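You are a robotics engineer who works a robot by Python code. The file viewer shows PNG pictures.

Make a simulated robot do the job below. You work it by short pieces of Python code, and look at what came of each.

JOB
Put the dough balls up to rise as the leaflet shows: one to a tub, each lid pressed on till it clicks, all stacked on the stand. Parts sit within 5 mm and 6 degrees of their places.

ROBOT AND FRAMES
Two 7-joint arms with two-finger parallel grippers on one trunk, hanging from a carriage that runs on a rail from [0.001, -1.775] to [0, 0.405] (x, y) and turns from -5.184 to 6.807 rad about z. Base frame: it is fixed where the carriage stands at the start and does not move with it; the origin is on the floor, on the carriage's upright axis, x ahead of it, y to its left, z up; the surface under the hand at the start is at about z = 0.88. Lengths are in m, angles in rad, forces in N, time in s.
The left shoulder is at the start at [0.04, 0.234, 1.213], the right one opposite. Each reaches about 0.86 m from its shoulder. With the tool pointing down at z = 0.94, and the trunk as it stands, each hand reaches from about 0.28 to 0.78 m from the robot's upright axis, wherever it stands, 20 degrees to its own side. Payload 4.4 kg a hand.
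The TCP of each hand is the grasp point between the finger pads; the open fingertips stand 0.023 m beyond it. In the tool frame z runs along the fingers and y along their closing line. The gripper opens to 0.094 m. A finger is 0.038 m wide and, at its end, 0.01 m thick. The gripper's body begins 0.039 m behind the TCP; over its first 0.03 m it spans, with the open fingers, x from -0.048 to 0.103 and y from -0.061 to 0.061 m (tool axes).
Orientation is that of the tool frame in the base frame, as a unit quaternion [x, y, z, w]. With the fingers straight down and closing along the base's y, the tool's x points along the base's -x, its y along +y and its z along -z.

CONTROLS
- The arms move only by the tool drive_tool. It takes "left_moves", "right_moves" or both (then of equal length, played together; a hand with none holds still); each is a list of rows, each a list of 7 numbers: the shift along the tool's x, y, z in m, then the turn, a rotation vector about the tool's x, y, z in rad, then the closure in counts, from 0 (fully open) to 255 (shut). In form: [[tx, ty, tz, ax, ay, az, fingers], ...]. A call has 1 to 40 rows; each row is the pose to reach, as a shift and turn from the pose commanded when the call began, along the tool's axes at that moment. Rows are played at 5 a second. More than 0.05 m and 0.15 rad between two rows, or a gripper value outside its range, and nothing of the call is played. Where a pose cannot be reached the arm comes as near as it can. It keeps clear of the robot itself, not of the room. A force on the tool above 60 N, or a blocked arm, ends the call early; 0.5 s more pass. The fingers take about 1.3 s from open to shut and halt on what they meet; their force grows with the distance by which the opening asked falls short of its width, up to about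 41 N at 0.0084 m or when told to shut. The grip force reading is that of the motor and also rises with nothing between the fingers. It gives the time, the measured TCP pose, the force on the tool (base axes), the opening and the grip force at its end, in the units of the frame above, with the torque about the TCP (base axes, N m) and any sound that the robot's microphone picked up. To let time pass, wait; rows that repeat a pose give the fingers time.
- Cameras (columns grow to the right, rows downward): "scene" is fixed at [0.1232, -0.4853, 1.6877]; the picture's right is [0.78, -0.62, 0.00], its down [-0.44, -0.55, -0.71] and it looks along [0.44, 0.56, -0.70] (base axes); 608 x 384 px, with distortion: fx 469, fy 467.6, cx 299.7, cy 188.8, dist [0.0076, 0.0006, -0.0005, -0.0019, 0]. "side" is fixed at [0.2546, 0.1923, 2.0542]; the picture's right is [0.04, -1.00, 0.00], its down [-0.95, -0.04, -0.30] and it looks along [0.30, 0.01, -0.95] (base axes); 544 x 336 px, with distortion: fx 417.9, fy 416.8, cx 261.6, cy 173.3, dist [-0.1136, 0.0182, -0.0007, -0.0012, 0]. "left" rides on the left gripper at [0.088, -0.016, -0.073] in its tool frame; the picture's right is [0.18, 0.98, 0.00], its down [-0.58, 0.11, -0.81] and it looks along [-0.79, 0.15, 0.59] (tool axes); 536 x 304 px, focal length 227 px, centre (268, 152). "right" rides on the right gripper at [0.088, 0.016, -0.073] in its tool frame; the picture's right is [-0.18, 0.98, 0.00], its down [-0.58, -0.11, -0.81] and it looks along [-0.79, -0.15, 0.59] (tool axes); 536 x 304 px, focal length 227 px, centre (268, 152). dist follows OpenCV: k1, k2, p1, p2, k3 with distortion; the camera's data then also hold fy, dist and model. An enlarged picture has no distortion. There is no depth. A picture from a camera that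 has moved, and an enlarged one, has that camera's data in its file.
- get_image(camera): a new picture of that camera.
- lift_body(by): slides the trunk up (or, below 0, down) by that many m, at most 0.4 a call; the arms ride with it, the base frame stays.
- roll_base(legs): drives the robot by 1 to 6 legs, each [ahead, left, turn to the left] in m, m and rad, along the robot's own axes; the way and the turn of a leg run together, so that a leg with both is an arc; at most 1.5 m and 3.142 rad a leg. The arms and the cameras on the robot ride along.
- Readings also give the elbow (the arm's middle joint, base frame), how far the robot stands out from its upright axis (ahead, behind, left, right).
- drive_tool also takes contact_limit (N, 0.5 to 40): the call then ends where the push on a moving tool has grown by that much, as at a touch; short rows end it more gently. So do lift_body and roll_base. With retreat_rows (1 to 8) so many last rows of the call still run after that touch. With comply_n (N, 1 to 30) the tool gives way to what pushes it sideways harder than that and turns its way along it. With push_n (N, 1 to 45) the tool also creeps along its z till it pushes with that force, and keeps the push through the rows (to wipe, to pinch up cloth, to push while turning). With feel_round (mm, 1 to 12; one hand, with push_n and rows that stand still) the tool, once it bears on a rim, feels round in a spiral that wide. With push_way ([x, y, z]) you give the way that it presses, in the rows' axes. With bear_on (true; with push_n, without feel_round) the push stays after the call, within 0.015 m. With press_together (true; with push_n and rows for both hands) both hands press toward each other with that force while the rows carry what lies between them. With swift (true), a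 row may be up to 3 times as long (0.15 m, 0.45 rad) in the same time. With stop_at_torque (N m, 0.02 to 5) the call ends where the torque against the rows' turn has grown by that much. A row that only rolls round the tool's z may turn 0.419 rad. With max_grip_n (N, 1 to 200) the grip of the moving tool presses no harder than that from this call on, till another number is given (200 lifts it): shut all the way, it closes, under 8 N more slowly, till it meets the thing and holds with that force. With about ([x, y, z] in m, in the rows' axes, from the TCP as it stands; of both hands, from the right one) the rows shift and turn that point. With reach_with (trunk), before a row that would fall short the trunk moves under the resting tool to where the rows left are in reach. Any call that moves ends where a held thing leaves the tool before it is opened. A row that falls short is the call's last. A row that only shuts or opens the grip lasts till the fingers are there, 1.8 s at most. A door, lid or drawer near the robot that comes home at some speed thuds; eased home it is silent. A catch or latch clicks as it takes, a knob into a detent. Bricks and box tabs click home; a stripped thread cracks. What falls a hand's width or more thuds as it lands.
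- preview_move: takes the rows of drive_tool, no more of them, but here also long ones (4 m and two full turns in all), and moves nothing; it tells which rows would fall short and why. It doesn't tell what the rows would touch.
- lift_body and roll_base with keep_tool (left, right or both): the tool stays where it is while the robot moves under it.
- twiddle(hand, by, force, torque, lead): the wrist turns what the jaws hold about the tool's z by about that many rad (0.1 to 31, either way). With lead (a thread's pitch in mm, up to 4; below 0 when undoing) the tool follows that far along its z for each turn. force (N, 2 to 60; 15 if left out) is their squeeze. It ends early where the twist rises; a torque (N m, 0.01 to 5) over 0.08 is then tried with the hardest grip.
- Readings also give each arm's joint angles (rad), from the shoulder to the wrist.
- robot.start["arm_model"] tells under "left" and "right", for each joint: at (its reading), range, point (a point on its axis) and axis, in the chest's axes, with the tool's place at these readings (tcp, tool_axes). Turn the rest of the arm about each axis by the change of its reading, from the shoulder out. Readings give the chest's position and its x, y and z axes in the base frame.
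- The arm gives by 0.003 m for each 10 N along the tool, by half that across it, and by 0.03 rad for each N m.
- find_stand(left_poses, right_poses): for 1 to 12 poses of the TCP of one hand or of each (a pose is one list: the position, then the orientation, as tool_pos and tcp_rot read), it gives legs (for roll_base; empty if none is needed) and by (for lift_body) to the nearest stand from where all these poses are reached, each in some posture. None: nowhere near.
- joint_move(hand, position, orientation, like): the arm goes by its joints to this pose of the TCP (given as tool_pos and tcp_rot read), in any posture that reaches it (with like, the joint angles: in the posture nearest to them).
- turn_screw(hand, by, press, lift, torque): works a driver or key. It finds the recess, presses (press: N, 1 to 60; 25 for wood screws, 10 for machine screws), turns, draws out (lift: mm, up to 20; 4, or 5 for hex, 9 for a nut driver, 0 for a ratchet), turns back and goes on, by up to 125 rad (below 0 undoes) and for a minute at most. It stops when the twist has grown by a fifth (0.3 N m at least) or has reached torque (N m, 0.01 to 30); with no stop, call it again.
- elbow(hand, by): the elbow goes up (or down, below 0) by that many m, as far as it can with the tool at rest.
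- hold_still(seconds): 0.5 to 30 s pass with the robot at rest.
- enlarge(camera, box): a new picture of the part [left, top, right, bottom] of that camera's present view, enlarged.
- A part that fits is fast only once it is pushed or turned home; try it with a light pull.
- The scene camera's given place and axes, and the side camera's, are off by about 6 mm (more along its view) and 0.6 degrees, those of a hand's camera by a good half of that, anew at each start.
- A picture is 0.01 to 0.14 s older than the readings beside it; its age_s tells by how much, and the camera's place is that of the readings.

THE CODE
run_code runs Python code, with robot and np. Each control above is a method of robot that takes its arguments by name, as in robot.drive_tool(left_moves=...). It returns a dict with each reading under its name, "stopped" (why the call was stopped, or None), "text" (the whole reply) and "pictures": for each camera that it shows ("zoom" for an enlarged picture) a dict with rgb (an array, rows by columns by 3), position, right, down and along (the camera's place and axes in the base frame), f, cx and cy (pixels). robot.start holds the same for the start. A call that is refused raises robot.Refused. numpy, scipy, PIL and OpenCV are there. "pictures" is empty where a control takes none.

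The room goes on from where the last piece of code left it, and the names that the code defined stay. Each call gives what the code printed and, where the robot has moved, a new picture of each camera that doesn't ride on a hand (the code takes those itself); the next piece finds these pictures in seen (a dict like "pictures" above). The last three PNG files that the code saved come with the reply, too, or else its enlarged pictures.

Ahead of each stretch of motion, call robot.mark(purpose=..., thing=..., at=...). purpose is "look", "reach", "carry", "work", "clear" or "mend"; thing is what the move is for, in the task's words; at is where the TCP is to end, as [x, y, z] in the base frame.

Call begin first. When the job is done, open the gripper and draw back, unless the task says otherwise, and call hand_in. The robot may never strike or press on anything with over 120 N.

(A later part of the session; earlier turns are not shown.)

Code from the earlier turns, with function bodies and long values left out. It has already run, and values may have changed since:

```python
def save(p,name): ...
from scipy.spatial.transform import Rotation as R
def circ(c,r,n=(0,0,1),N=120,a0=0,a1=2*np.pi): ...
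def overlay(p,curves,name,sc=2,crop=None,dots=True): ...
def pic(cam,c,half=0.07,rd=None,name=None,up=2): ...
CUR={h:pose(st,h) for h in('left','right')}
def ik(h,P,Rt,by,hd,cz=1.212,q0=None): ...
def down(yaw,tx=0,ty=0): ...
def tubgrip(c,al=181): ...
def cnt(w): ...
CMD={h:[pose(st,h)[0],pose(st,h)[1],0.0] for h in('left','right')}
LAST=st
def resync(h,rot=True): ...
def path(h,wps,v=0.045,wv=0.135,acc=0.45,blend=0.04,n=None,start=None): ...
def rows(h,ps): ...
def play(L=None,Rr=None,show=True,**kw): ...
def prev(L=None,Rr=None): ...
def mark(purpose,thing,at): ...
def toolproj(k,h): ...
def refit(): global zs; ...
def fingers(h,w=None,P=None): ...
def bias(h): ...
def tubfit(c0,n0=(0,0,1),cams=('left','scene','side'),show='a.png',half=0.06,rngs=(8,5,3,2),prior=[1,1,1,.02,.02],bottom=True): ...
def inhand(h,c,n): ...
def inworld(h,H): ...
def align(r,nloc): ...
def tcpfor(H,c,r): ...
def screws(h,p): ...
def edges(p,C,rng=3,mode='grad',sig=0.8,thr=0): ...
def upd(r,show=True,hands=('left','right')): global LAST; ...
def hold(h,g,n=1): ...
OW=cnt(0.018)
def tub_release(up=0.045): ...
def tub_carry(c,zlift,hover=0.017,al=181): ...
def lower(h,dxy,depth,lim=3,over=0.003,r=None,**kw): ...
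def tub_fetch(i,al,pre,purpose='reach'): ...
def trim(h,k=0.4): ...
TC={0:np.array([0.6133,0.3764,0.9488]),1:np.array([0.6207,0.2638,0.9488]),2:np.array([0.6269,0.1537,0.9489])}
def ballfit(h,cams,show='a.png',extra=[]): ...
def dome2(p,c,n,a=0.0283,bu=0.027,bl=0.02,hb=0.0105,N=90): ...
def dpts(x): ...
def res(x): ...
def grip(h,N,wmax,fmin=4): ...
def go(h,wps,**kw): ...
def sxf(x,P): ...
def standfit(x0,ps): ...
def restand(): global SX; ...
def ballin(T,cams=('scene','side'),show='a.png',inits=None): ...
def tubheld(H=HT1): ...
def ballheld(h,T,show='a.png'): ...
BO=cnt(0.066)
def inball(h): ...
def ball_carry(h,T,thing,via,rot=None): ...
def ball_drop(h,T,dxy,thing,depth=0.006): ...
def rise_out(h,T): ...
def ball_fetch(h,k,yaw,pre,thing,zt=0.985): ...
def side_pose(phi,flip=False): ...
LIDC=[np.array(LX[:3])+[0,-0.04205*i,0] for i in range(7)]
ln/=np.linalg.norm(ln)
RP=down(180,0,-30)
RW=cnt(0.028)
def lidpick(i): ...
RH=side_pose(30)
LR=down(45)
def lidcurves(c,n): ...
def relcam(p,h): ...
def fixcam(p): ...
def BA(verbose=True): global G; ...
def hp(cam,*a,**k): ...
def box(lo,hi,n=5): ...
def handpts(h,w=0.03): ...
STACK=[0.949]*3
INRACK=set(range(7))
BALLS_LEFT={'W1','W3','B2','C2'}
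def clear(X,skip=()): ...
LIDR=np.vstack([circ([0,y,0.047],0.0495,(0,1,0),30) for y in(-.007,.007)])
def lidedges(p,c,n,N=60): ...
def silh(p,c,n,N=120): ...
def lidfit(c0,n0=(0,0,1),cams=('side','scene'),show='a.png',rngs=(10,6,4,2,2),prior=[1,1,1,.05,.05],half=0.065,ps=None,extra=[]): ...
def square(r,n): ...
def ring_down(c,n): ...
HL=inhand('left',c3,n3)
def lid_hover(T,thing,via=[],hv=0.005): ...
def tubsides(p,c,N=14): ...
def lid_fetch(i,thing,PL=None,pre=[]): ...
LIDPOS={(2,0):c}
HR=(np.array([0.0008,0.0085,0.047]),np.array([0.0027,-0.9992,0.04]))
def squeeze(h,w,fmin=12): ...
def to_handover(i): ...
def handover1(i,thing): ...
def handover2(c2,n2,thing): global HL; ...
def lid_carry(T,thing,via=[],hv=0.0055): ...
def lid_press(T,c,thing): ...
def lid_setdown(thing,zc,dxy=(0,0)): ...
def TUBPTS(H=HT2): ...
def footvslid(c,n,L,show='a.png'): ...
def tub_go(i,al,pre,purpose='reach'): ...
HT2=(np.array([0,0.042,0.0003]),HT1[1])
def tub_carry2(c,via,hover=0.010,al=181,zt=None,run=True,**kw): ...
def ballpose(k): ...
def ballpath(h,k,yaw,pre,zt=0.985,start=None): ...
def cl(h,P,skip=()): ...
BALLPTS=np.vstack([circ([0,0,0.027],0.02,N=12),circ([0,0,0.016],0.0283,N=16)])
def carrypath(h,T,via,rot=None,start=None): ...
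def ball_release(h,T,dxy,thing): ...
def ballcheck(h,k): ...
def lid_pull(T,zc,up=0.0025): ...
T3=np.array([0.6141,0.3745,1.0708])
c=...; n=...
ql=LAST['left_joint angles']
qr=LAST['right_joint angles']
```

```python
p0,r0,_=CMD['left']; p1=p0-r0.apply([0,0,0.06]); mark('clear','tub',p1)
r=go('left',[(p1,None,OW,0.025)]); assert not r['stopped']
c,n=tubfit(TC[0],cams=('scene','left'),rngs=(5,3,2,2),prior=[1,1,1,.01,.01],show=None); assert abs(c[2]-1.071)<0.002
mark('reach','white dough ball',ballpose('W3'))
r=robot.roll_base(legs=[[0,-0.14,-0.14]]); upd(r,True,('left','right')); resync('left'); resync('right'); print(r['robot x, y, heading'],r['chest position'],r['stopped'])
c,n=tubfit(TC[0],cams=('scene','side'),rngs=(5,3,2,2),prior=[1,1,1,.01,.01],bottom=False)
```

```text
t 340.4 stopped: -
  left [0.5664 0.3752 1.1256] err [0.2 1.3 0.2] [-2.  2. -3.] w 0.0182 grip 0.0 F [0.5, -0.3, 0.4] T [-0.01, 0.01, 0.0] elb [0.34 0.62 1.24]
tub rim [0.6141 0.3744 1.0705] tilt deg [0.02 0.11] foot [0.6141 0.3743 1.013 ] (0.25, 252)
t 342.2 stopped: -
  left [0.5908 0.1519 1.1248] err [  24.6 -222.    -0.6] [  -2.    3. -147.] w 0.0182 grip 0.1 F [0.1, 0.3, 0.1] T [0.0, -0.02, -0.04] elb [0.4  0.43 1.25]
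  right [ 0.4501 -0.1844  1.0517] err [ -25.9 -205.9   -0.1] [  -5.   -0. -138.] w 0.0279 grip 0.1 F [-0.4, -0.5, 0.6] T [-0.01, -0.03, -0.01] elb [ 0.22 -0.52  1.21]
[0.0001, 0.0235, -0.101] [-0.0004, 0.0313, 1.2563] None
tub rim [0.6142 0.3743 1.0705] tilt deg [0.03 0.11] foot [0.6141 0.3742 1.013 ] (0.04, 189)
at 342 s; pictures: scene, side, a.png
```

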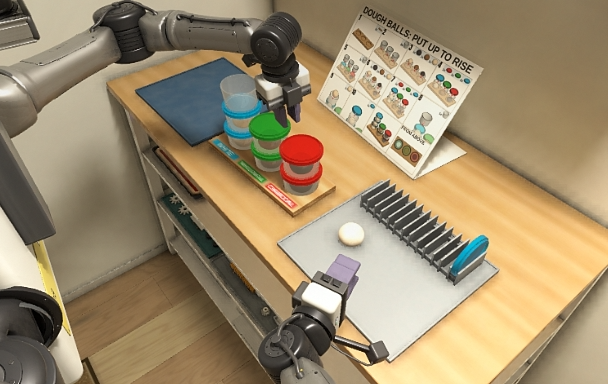

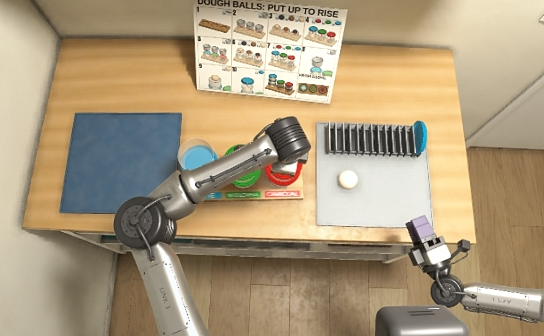

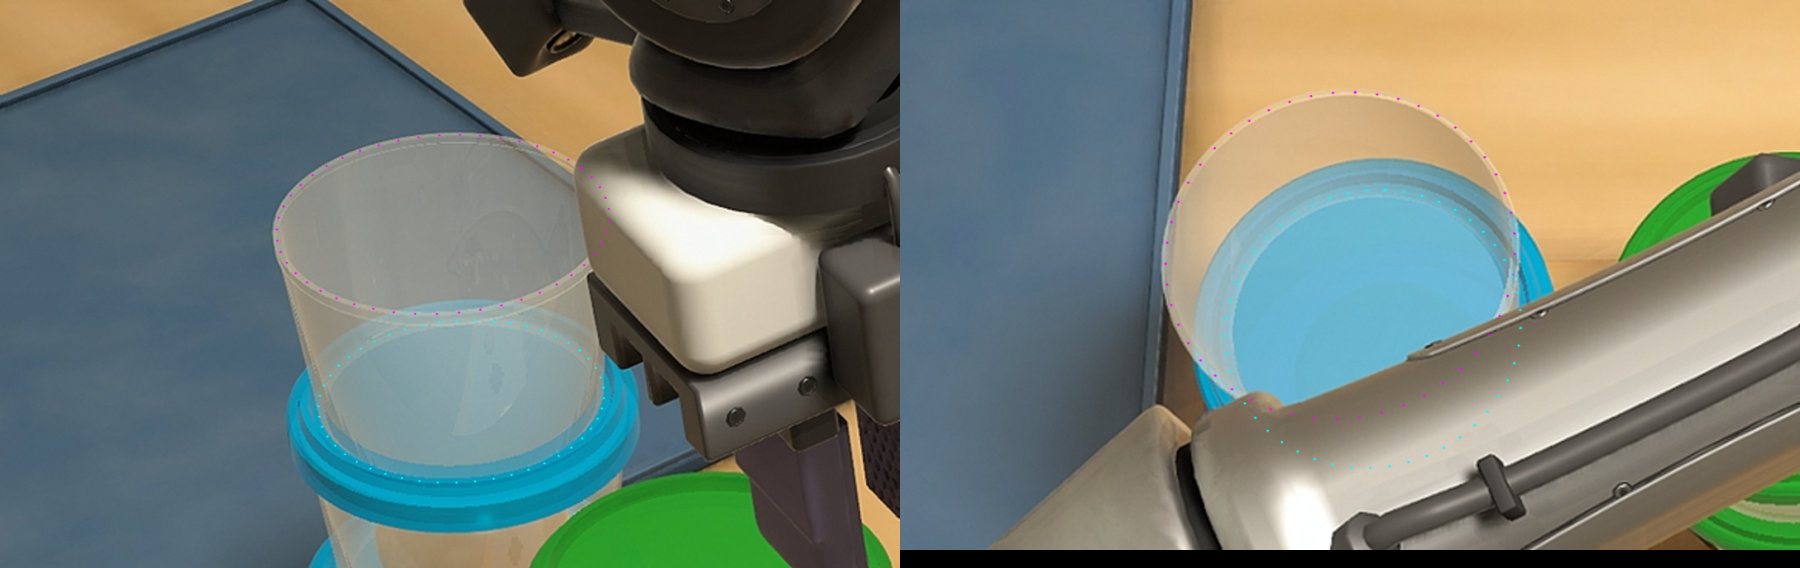

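```python
TC[0]=np.array([0.6142,0.3743,1.0706])
lidfit(LIDPOS[(2,1)],cams=('left',),rngs=(6,4,2),prior=[1,1,.0005,.002,.002],show=None); print(LIDPOS[(2,1)])
ims=[overlay(pic('scene',CUR[h][0],0.05),[fingers(h)],None,1.4) for h in('left','right')]; H=min(i.shape[0] for i in ims); save(np.hstack([i[:H] for i in ims]),'a.png')
PL=ballpath('left','W3',65,[([0.605,0.01,1.07],None,BO)],zt=0.99)
q0=CMD['right'][0]; pk=lidpick(6); back=-RP.apply([0,0,1])
PR=path('right',[(pk+back*0.085,RP,RW),(pk+back*0.035,RP,RW,0.03),(pk,RP,RW,0.018)],blend=0.03)
print(len(PL),len(PR),cl('left',PL,('W3',)),cl('right',PR,('lid6',))); print(prev(PL,PR)['text'])
PLx=PL+[PL[-1]]*(len(PR)-len(PL))
print([round(float(np.min(np.linalg.norm((a[0]+a[1].apply(handpts('left',0.066)))[:,None]-(b[0]+b[1].apply(handpts('right',0.028)))[None],axis=2))),3) for a,b in zip(PLx,PR)])
```

```text
lid [0.6264 0.1489 1.0022] tilt deg [0. 0.] (0.03, 72)
[0.6265 0.1488 1.0032]
12 21 ['stack2 78', 'stack2 67', 'stack2 55', 'stack2 62', 'stack2 82', 'stack2 60', 'stack2 37', 'stack2 30', 'stack2 30', 'table 16', 'table 6', 'table 2'] ['table 102', 'table 101', 'table 101', 'table 102', 'table 103', 'table 100', 'table 99', 'table 99', 'table 101', 'table 104', 'table 109', 'table 116', 'rack 114', 'rack 107', 'rack 102', 'rack 96', 'rack 76', 'rack 50', 'rack 35', 'rack 25', 'rack 22']
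21 rows: every row is in reach
every row is in reach
[0.285, 0.259, 0.221, 0.183, 0.151, 0.125, 0.105, 0.099, 0.093, 0.085, 0.079, 0.072, 0.068, 0.066, 0.07, 0.077, 0.081, 0.081, 0.081, 0.081, 0.081]
at 342 s; pictures: scene, side, a.png
```

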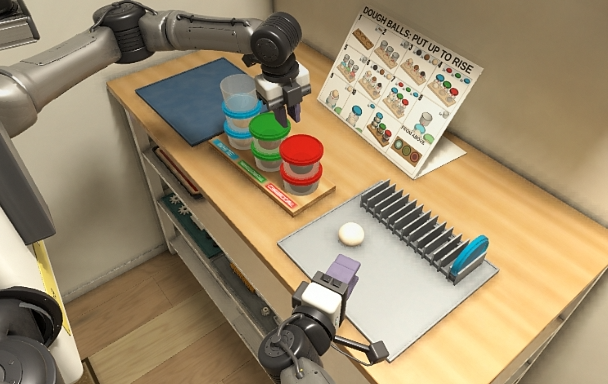

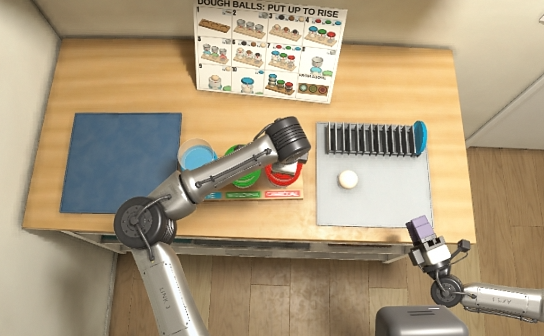

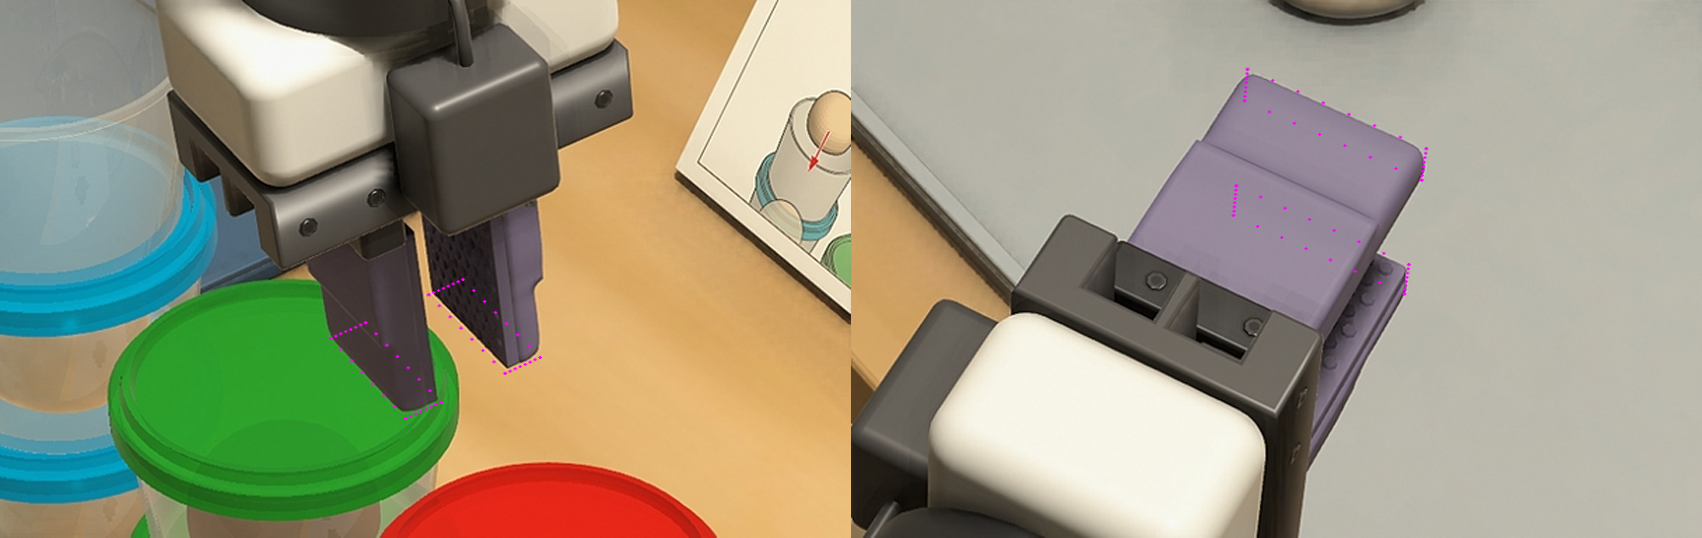

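```python
mark('reach','white dough ball',ballpose('W3')); r=play(PL,None,max_grip_n=200)
d=ballcheck('left','W3')
```

```text
t 344.9 stopped: -
  left [ 0.6157 -0.0403  0.9153] err [0.2 0.3 0.8] [1. 3. 6.] w 0.066 grip 0.0 F [-0.2, -0.4, -0.1] T [0.0, -0.02, 0.01] elb [0.42 0.21 1.14]
left [ 0.0002 -0.001   0.016 ] (0.29, 92)
at 345 s; pictures: scene, side, b.png
```

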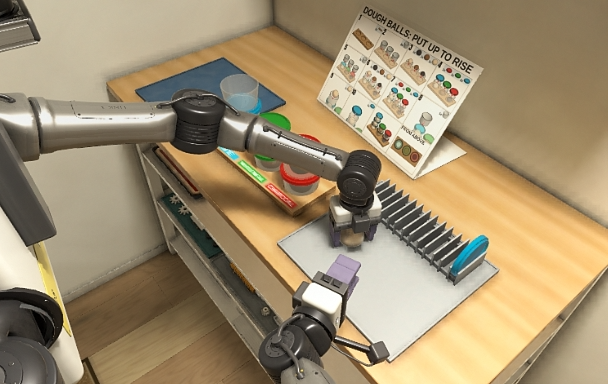

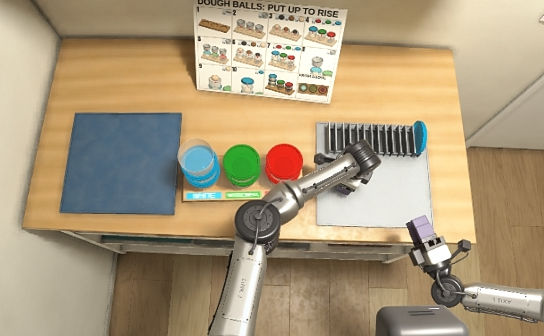

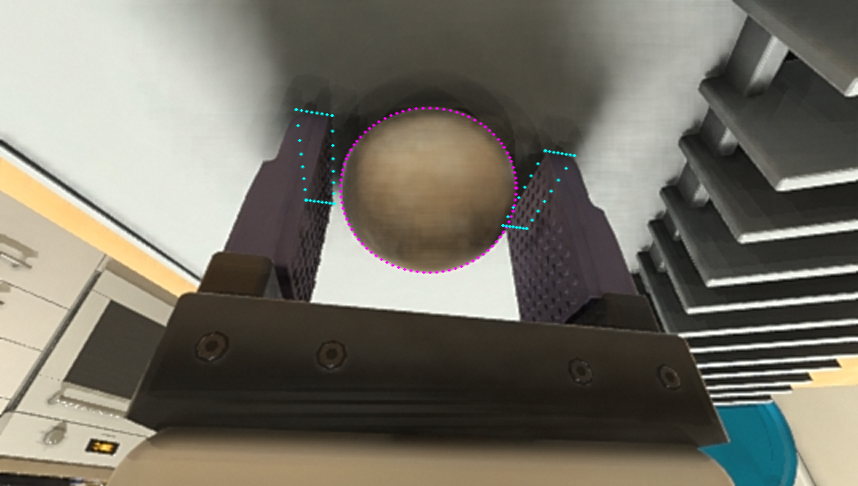

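```python
squeeze('left',0.049); assert 0.051<CUR['left'][2]<0.058
p0=CMD['left'][0]
PL=carrypath('left',TC[0],[(p0+[0,0,0.04],None,None,0.022),([0.612,0.01,1.068],None,None),([0.612,0.25,1.118],None,None)],rot=down(50))
PR=hold('right',RW,2)+path('right',[(pk+back*0.085,RP,RW),(pk+back*0.035,RP,RW,0.03),(pk,RP,RW,0.018)],blend=0.03)
a=cl('left',PL,('W3',)); b=[clear(p+r.apply(BALLPTS),skip=('W3',)) for p,r,g in PL]; print(a,b); t=prev(PL,PR)['text']; assert 'every row' in t
assert min(int(s.split()[1]) for s in a[2:-4]+b[2:-4])>14
mark('carry','white dough ball',PL[-1][0]); r=play(PL,PR,max_grip_n=200)
if not r['stopped']:
    x,y=ballheld('left',TC[0]); z=hp('right'); overlay(z,lidcurves(LIDC[6],ln)+[fingers('right')],'b.png',1.6)
```

```text
grip 345.9 0.0543 23.5 0 [-0.4, -0.4, -0.5]
['table 7', 'table 21', 'stack2 28', 'stack2 35', 'stack2 73', 'stack2 59', 'stack2 41', 'stack2 47', 'stack2 56', 'stack1 65', 'stack0 61', 'stack0 33', 'stack0 22', 'stack0 21', 'stack0 20', 'stack0 12', 'stack0 4', 'stack0 2'] ['table 3', 'table 17', 'table 39', 'rack 74', 'stack2 76', 'stack2 61', 'stack2 38', 'stack2 43', 'stack2 52', 'stack2 61', 'stack0 64', 'stack0 38', 'stack0 18', 'stack0 17', 'stack0 16', 'stack0 8', 'stack0 0', 'stack0 -2']
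23 rows: every row is in reach
t 351.0 stopped: -
  left [0.6139 0.3753 1.0963] err [-0.3  1.  -0.3] [ 4. -0.  3.] w 0.0543 grip 23.8 F [-0.9, -0.4, -1.0] T [-0.01, 0.0, 0.0] elb [0.33 0.53 1.24]
  right [ 0.7174 -0.2487  0.978 ] err [ 0.1 -0.   0. ] [ 2. -0. -1.] w 0.0279 grip 0.1 F [-0.8, 0.0, -0.4] T [0.02, -0.01, -0.02] elb [ 0.34 -0.38  1.19]
ball in hand [-0.0007  0.0002  0.0165] (0.53, 83) tub seen off by [ 0.2  0.5 -0. ] (0.24, 64) ball-tub mm [-0.8 -0.1  9.2]
at 351 s; pictures: scene, side, a.png, b.png
```

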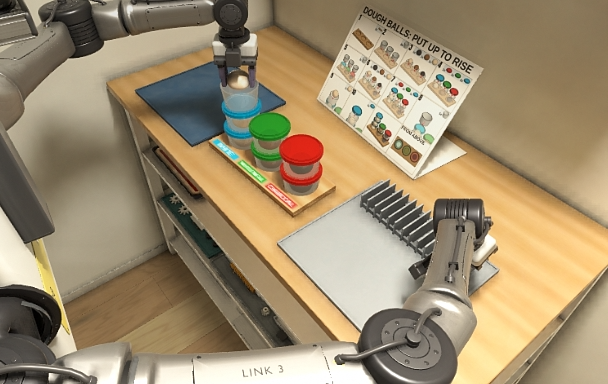

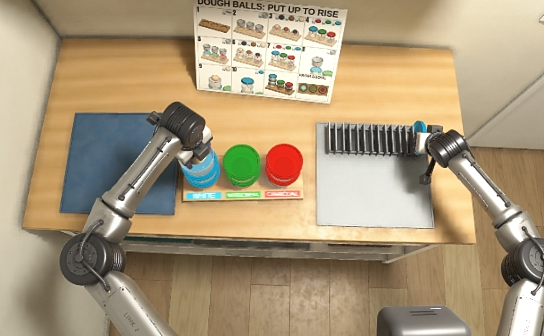

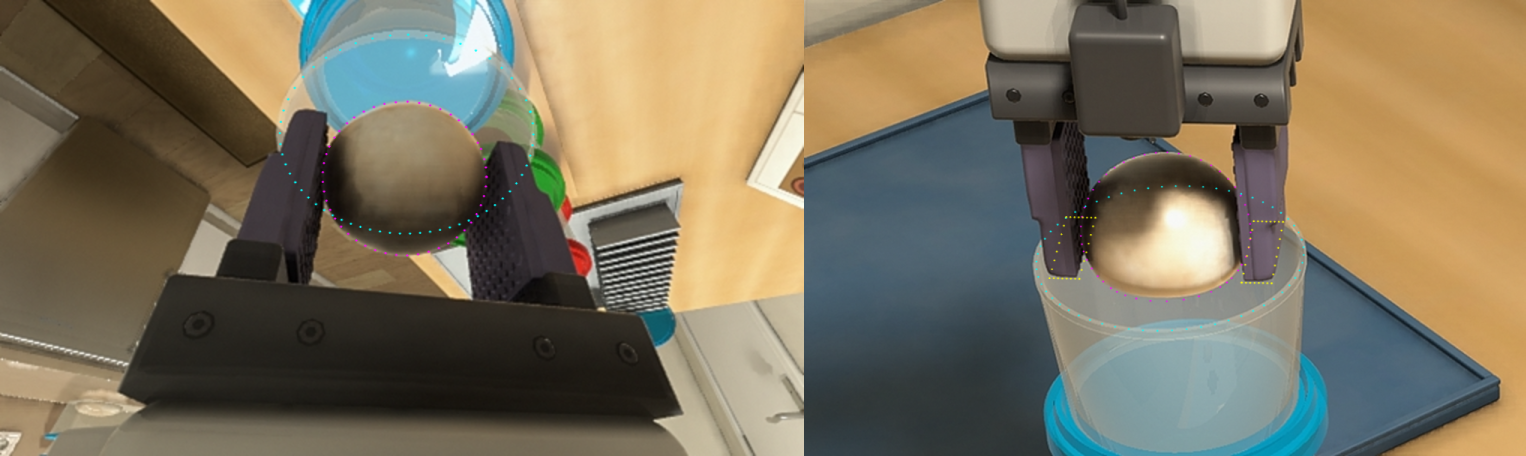

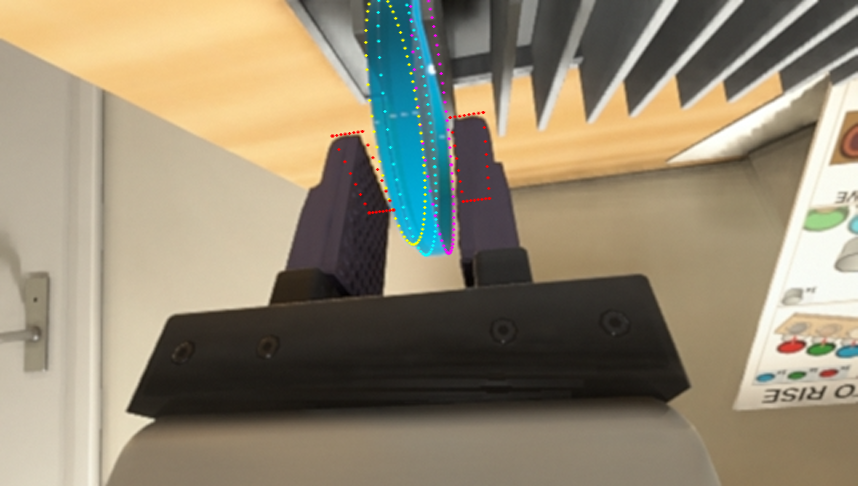

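```python
ball_release('left',TC[0],(0.0006,0),'white dough ball'); BALLS_LEFT.discard('W3')
x=ballin(TC[0],cams=('scene','left'))
c,n=tubfit(TC[0],cams=('scene','left'),rngs=(4,3,2,2),prior=[1,1,1,.01,.01],bottom=False,show=None)
```

```text
t 351.7 stopped: -
  left [0.6138 0.3753 1.0963] err [-0.4  1.  -0.3] [ 4. -0.  3.] w 0.0595 grip 0.1 F [0.4, -0.2, 0.4] T [0.01, -0.01, -0.01] elb [0.33 0.53 1.24]
ball [0.6137 0.3743 1.0277] off centre mm [-0.5  0. ] (0.52, 175)
tub rim [0.6144 0.3747 1.0702] tilt deg [0.09 0.13] foot [0.6143 0.3746 1.0127] (0.24, 167)
at 352 s; pictures: scene, side, a.png
```

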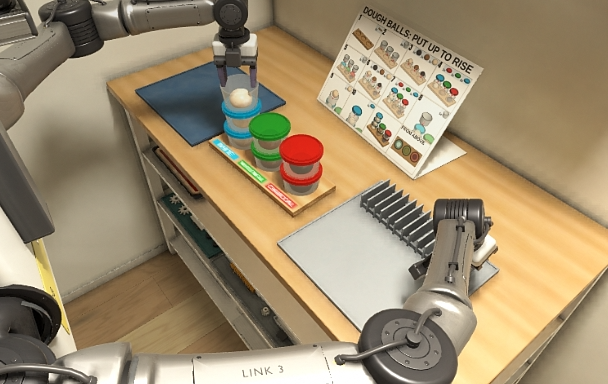

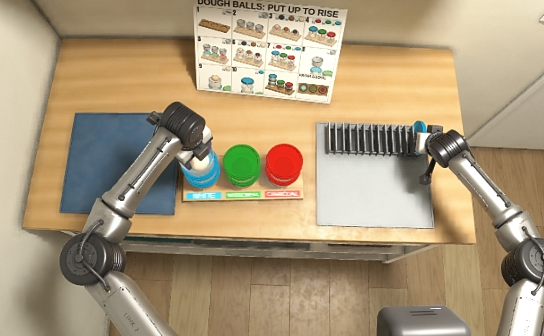

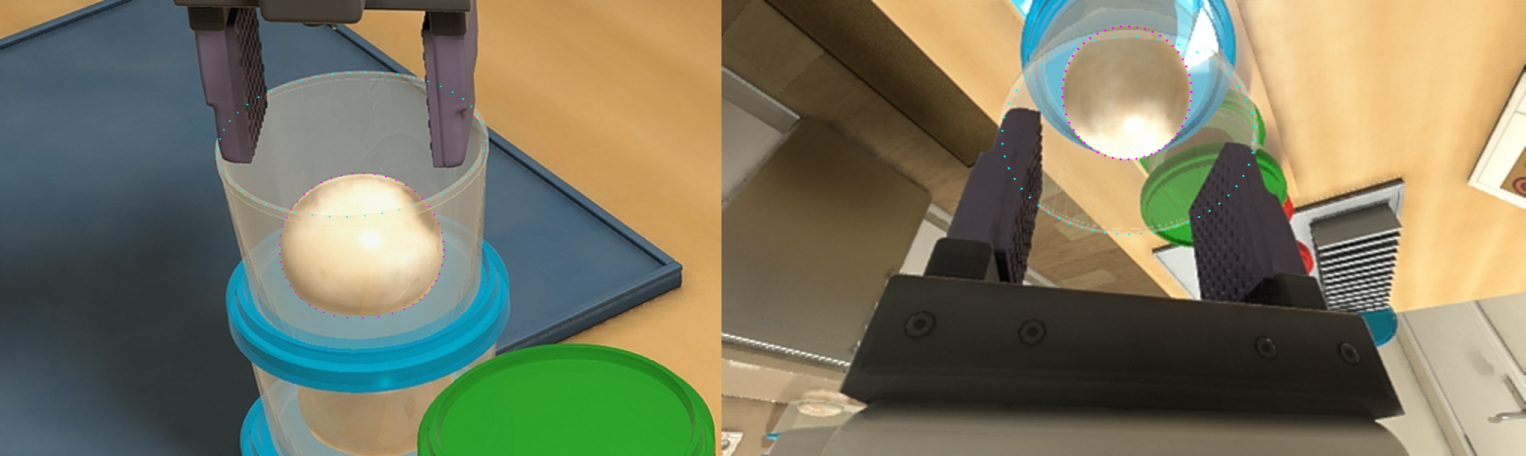

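```python
trim('right'); squeeze('right',0.007); assert 0.011<CUR['right'][2]<0.016
PR=to_handover(6); INRACK.discard(6); p,r_,_=PR[-1]; c=p+r_.apply(HR[0]); n=r_.apply(HR[1]); rg=square(LR,n); pg=c+n*(0.0091+0.023)
p0=CMD['left'][0]
PLa=path('left',[(p0+[0,-0.003,0.032],None,None,0.02),(pg+n*0.05,rg,0,0.03),(pg+n*0.014,rg,0,0.02)],blend=0.022)
PL=hold('left',CMD['left'][2],len(PR)+3-len(PLa))+PLa; PRx=PR+[PR[-1]]*(len(PL)-len(PR))
print(len(PR),len(PL),cl('left',PLa)); print([clear(p+r.apply(LIDR),skip=('rack',)) for p,r,g in PR])
dd=[round(float(np.min(np.linalg.norm((a[0]+a[1].apply(handpts('left',0.094)))[:,None]-(b[0]+b[1].apply(np.vstack([LIDR,handpts('right',0.014)])))[None],axis=2))),3) for a,b in zip(PL,PRx)]; print(dd)
t=prev(PL,PR)['text']; print(t)
```

```text
grip 353.2 0.0127 24.4 0 [-0.2, 0.2, -0.1]
21 24 ['stack0 6', 'stack0 18', 'stack0 33', 'stack0 33', 'stack0 33', 'stack0 36', 'stack0 53', 'stack0 75', 'stack2 85', 'stack2 84', 'stack2 84', 'stack2 84', 'stack2 86', 'stack2 72', 'stack2 62', 'stack2 59']
['table 2', 'table 13', 'table 29', 'table 44', 'table 59', 'table 68', 'table 78', 'table 84', 'table 88', 'table 92', 'table 96', 'table 102', 'table 107', 'table 113', 'stack2 109', 'stack2 86', 'stack2 65', 'stack2 47', 'stack2 33', 'stack2 28', 'stack2 27']
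[0.503, 0.503, 0.503, 0.503, 0.496, 0.49, 0.488, 0.477, 0.456, 0.44, 0.418, 0.372, 0.315, 0.258, 0.203, 0.153, 0.103, 0.061, 0.044, 0.043, 0.03, 0.012, 0.005, 0.007]
24 rows: every row is in reach
every row is in reach
at 353 s; pictures: scene, side
```

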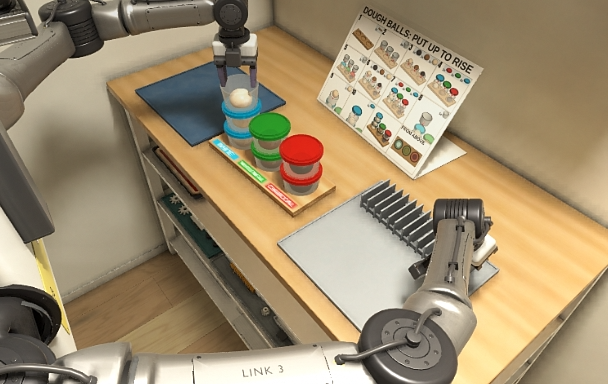

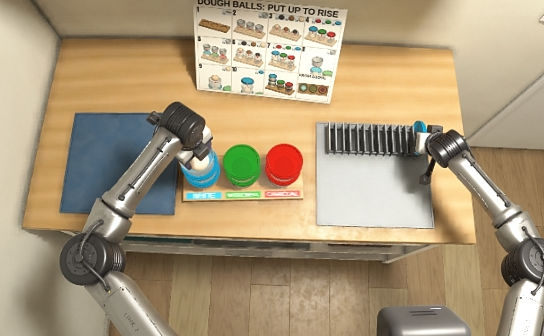

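```python
PL=hold('left',CMD['left'][2],1)+PL
mark('carry','blue lid',p); r=play(PL,PR); assert not r['stopped']
c1,n1=lidfit(*inworld('right',HR),cams=('left','scene','right'),rngs=(10,6,4,3,2),prior=[1,1,1,.03,.03],extra=[fingers('left')]); print('  right',inhand('right',c1,n1)); print('  left',inhand('left',c1,n1))
c2,n2=lidfit(c1,n1,cams=('left',),rngs=(4,3,2),prior=[1,1,.001,.003,.003],show=None); print('  left cam only',inhand('left',c2,n2))
```

```text
t 358.5 stopped: -
  left [0.5604 0.0713 1.0899] err [-1.7  1.2  0.5] [ 1. -2.  3.] w 0.0934 grip 0.1 F [-0.5, 0.8, 0.1] T [-0.01, -0.03, 0.0] elb [0.42 0.36 1.23]
  right [0.5202 0.0459 1.0513] err [ 0.9 -0.6 -0.5] [ 7.  3. -5.] w 0.0129 grip 23.6 F [0.5, -0.9, 0.3] T [0.02, 0.02, 0.0] elb [ 0.38 -0.31  1.22]
lid [0.5598 0.0673 1.042 ] tilt deg [3.97 1.51] (0.45, 253)
  right (array([0.0015, 0.0101, 0.045 ]), array([ 0.004 , -0.9972,  0.0743]))
  left (array([-0.0013,  0.0021,  0.0482]), array([ 0.0317,  0.0183, -0.9993]))
lid [0.5597 0.0673 1.0417] tilt deg [3.99 1.52] (0.19, 91)
  left cam only (array([-0.0013,  0.002 ,  0.0485]), array([ 0.0319,  0.0184, -0.9993]))
at 359 s; pictures: scene, side, a.png
```

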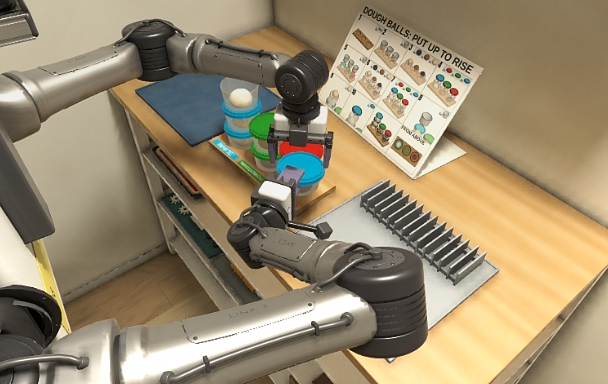

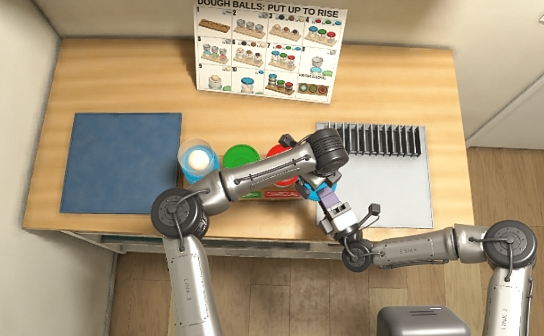

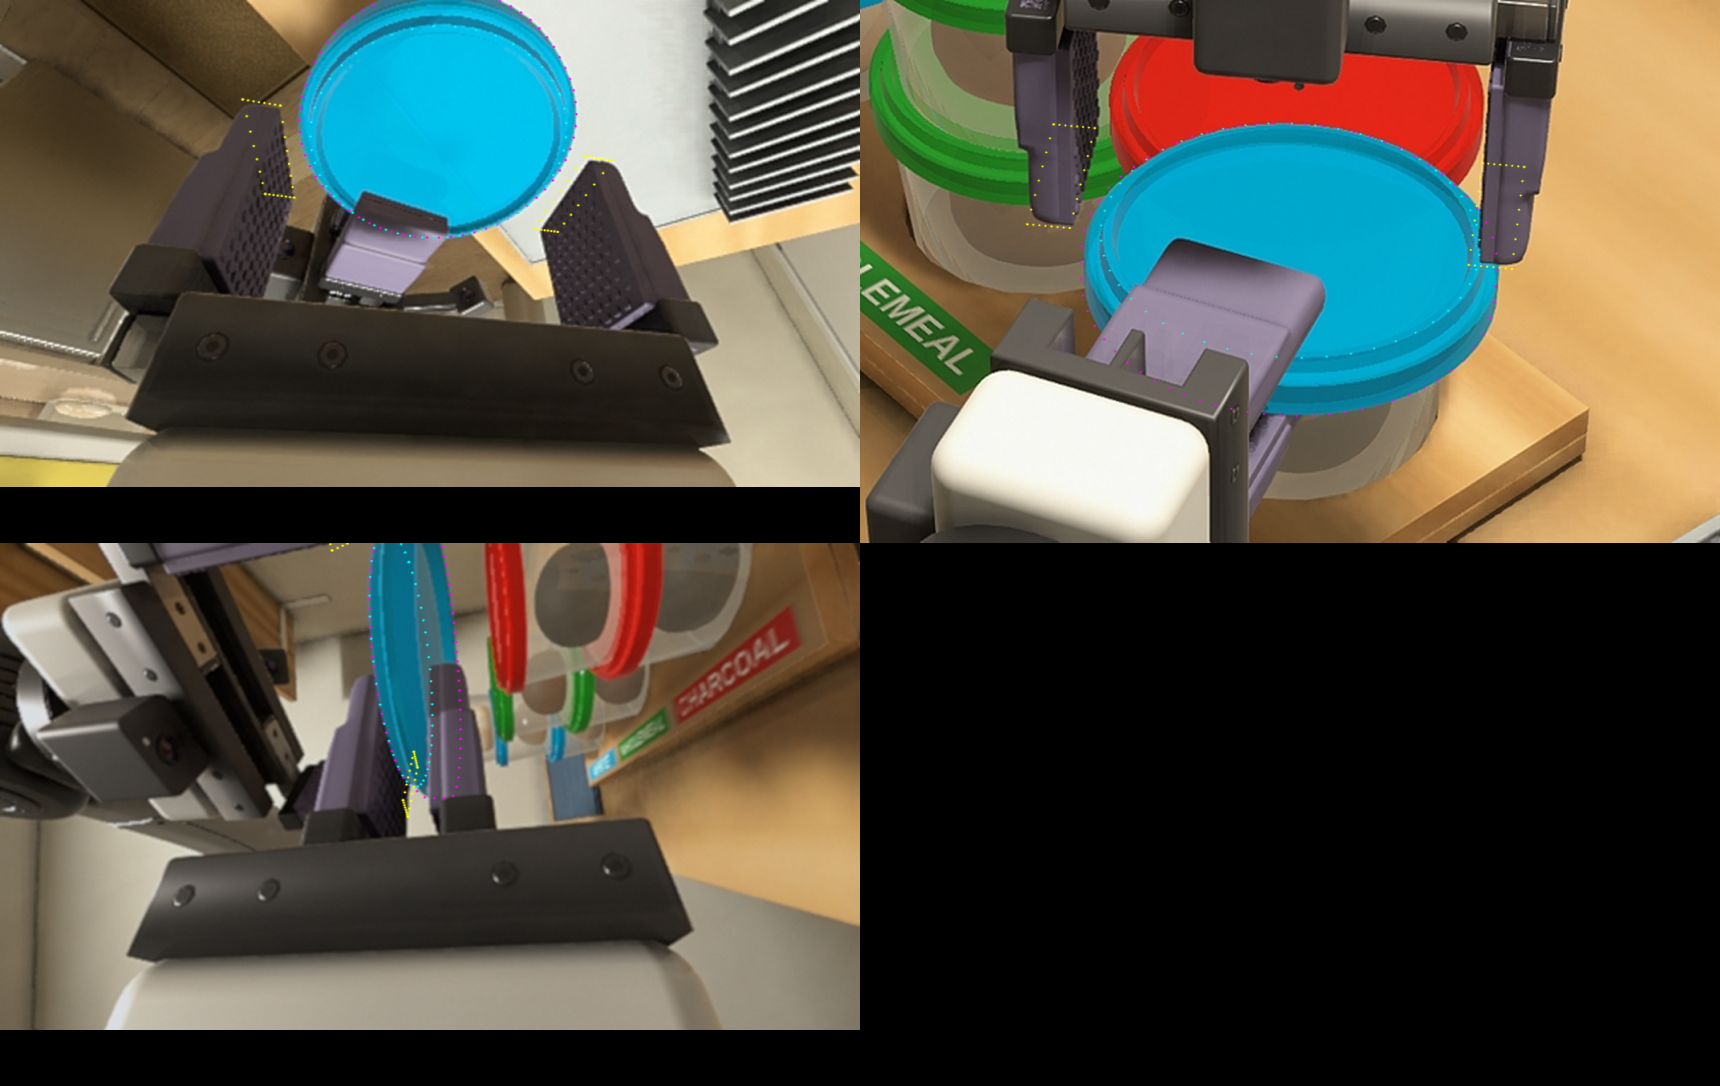

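```python
def ring_down(c,n):
    t,rc,_=CUR['left']; p0,r0,_=CMD['left']; d=c+n*0.0313-t
    zc_=rc.apply([0,0,-1]); ax=np.cross(zc_,n); dR=R.from_rotvec(ax); dz=n*(d@n); dl=d-dz
    return play([(p0+dl*min(1,f*2.5)+dz*f,R.from_rotvec(ax*min(1,f*2.5))*r0,0) for f in(0.2,0.45,0.7,0.88,1.0)],contact_limit=4)
handover2(c2,n2,'blue lid'); trim('left')
c,n=lidfit(*inworld('left',HL),cams=('left','scene','right'),rngs=(4,3,2),prior=[1,1,1,.02,.02]); print(inhand('left',c,n),HL)
```

```text
t 359.8 stopped: -
  left [0.5639 0.0671 1.0726] err [ 0.8 -0.7  0.5] [ 2. -4.  4.] w 0.0934 grip 0.2 F [0.1, 0.9, 1.5] T [-0.04, -0.03, 0.01] elb [0.42 0.36 1.21]
lid [0.5603 0.0665 1.0408] tilt deg [4.   1.55] (0.24, 105)
  before grip (array([-0.0005, -0.0006,  0.0324]), array([ 0.0019,  0.0005, -1.    ]))
grip 360.8 0.0876 33.0 0 [0.3, 1.4, 3.0]
lid [0.5597 0.0664 1.0394] tilt deg [4.36 2.46] (0.35, 193)
  held (array([-0.0006,  0.0002,  0.0332]), array([ 0.0137, -0.0057, -0.9999])) 0.0876 0.0276
lid [0.5597 0.0665 1.0392] tilt deg [3.99 2.33] (0.43, 276)
(array([-0.0005,  0.0001,  0.0333]), array([ 0.0075, -0.0087, -0.9999])) (array([-0.0006,  0.0002,  0.0332]), array([ 0.,  0., -1.]))
at 362 s; pictures: scene, side, a.png
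```

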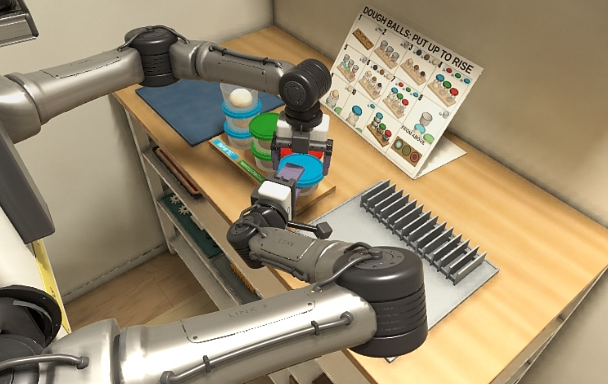

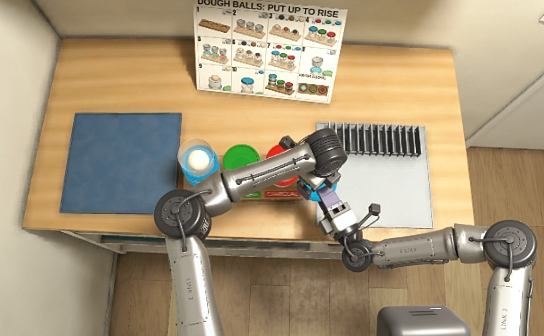

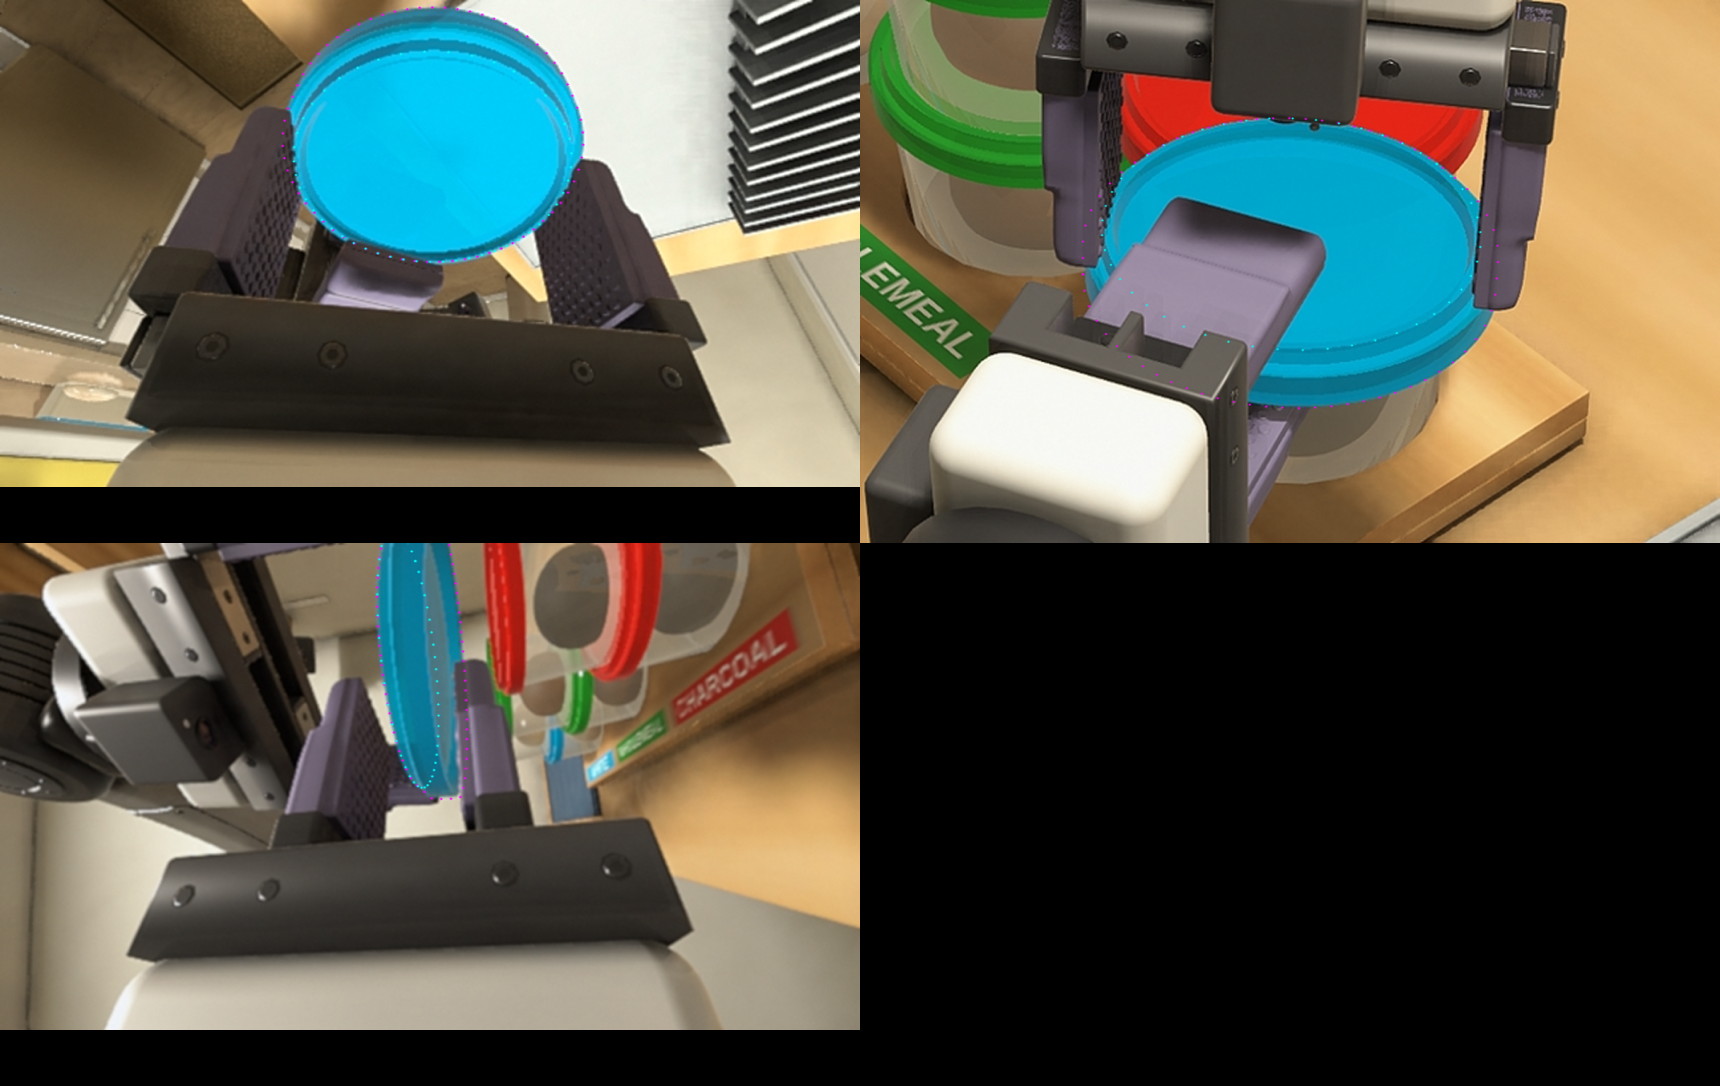

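```python
T=TC[0]; p0,r0,_=CMD['right']; bk=-r0.apply([0,0,1])
PR=path('right',[(p0+bk*0.055,None,None,0.025),(p0+bk*0.11+[0,-0.10,0.03],None,0,0.03)],blend=0.015)
pp,rp=tcpfor(HL,np.array(T),LR); PL=hold('left',CMD['left'][2],3)+path('left',[([0.592,0.235,pp[2]+0.027],rp,None),(pp+[0,0,0.025],rp,None,0.03),(pp+[0,0,0.0055],rp,None,0.012)],blend=0.022)
LD=circ([0,0,0.033],0.0495,N=30); a=[clear(p+r.apply(LD)) for p,r,g in PL]; print(a,cl('left',PL)); t=prev(PL,PR)['text']; assert 'every row' in t
assert min(int(s.split()[1]) for s in a[:-3])>14
mark('carry','blue lid',pp-[0,0,.0065]); r=play(PL,PR); assert not r['stopped']
c,n=lidfit(*inworld('left',HL),cams=('left','scene','side'),rngs=(5,3,2),prior=[1,1,1,.01,.01],extra=[circ(T,.046,N=50)]); print(inhand('left',c,n),'lid-tub mm',((c-T)*1000).round(1))
```

```text
['stack2 19', 'stack2 19', 'stack2 19', 'stack2 21', 'stack2 30', 'stack2 45', 'stack2 59', 'stack0 60', 'stack0 35', 'stack0 25', 'stack0 25', 'stack0 24', 'stack0 24', 'stack0 14', 'stack0 7', 'stack0 4'] ['stack2 47', 'stack2 47', 'stack2 47', 'stack2 44', 'stack2 43', 'stack2 55', 'stack2 70', 'stack0 71', 'stack0 48', 'stack0 36', 'stack0 35', 'stack0 34', 'stack0 34', 'stack0 24', 'stack0 17', 'stack0 14']
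16 rows: every row is in reach
t 365.4 stopped: -
  left [0.6128 0.3754 1.1085] err [-1.7  0.5 -0.8] [-3.  1.  5.] w 0.0876 grip 32.3 F [0.5, 0.1, -0.3] T [-0.01, 0.03, 0.01] elb [0.32 0.53 1.24]
  right [ 0.4246 -0.1079  1.0816] err [ 0.6  0.6 -0.2] [-0.  8. -4.] w 0.0938 grip 0.0 F [-0.5, 0.5, -0.7] T [0.01, -0.01, -0.03] elb [ 0.27 -0.48  1.22]
lid [0.613  0.3745 1.0753] tilt deg [0.76 0.78] (0.28, 285)
(array([-0.0006,  0.0002,  0.0331]), array([ 0.0151,  0.0001, -0.9999])) lid-tub mm [-1.2  0.2  4.7]
at 365 s; pictures: scene, side, a.png
```

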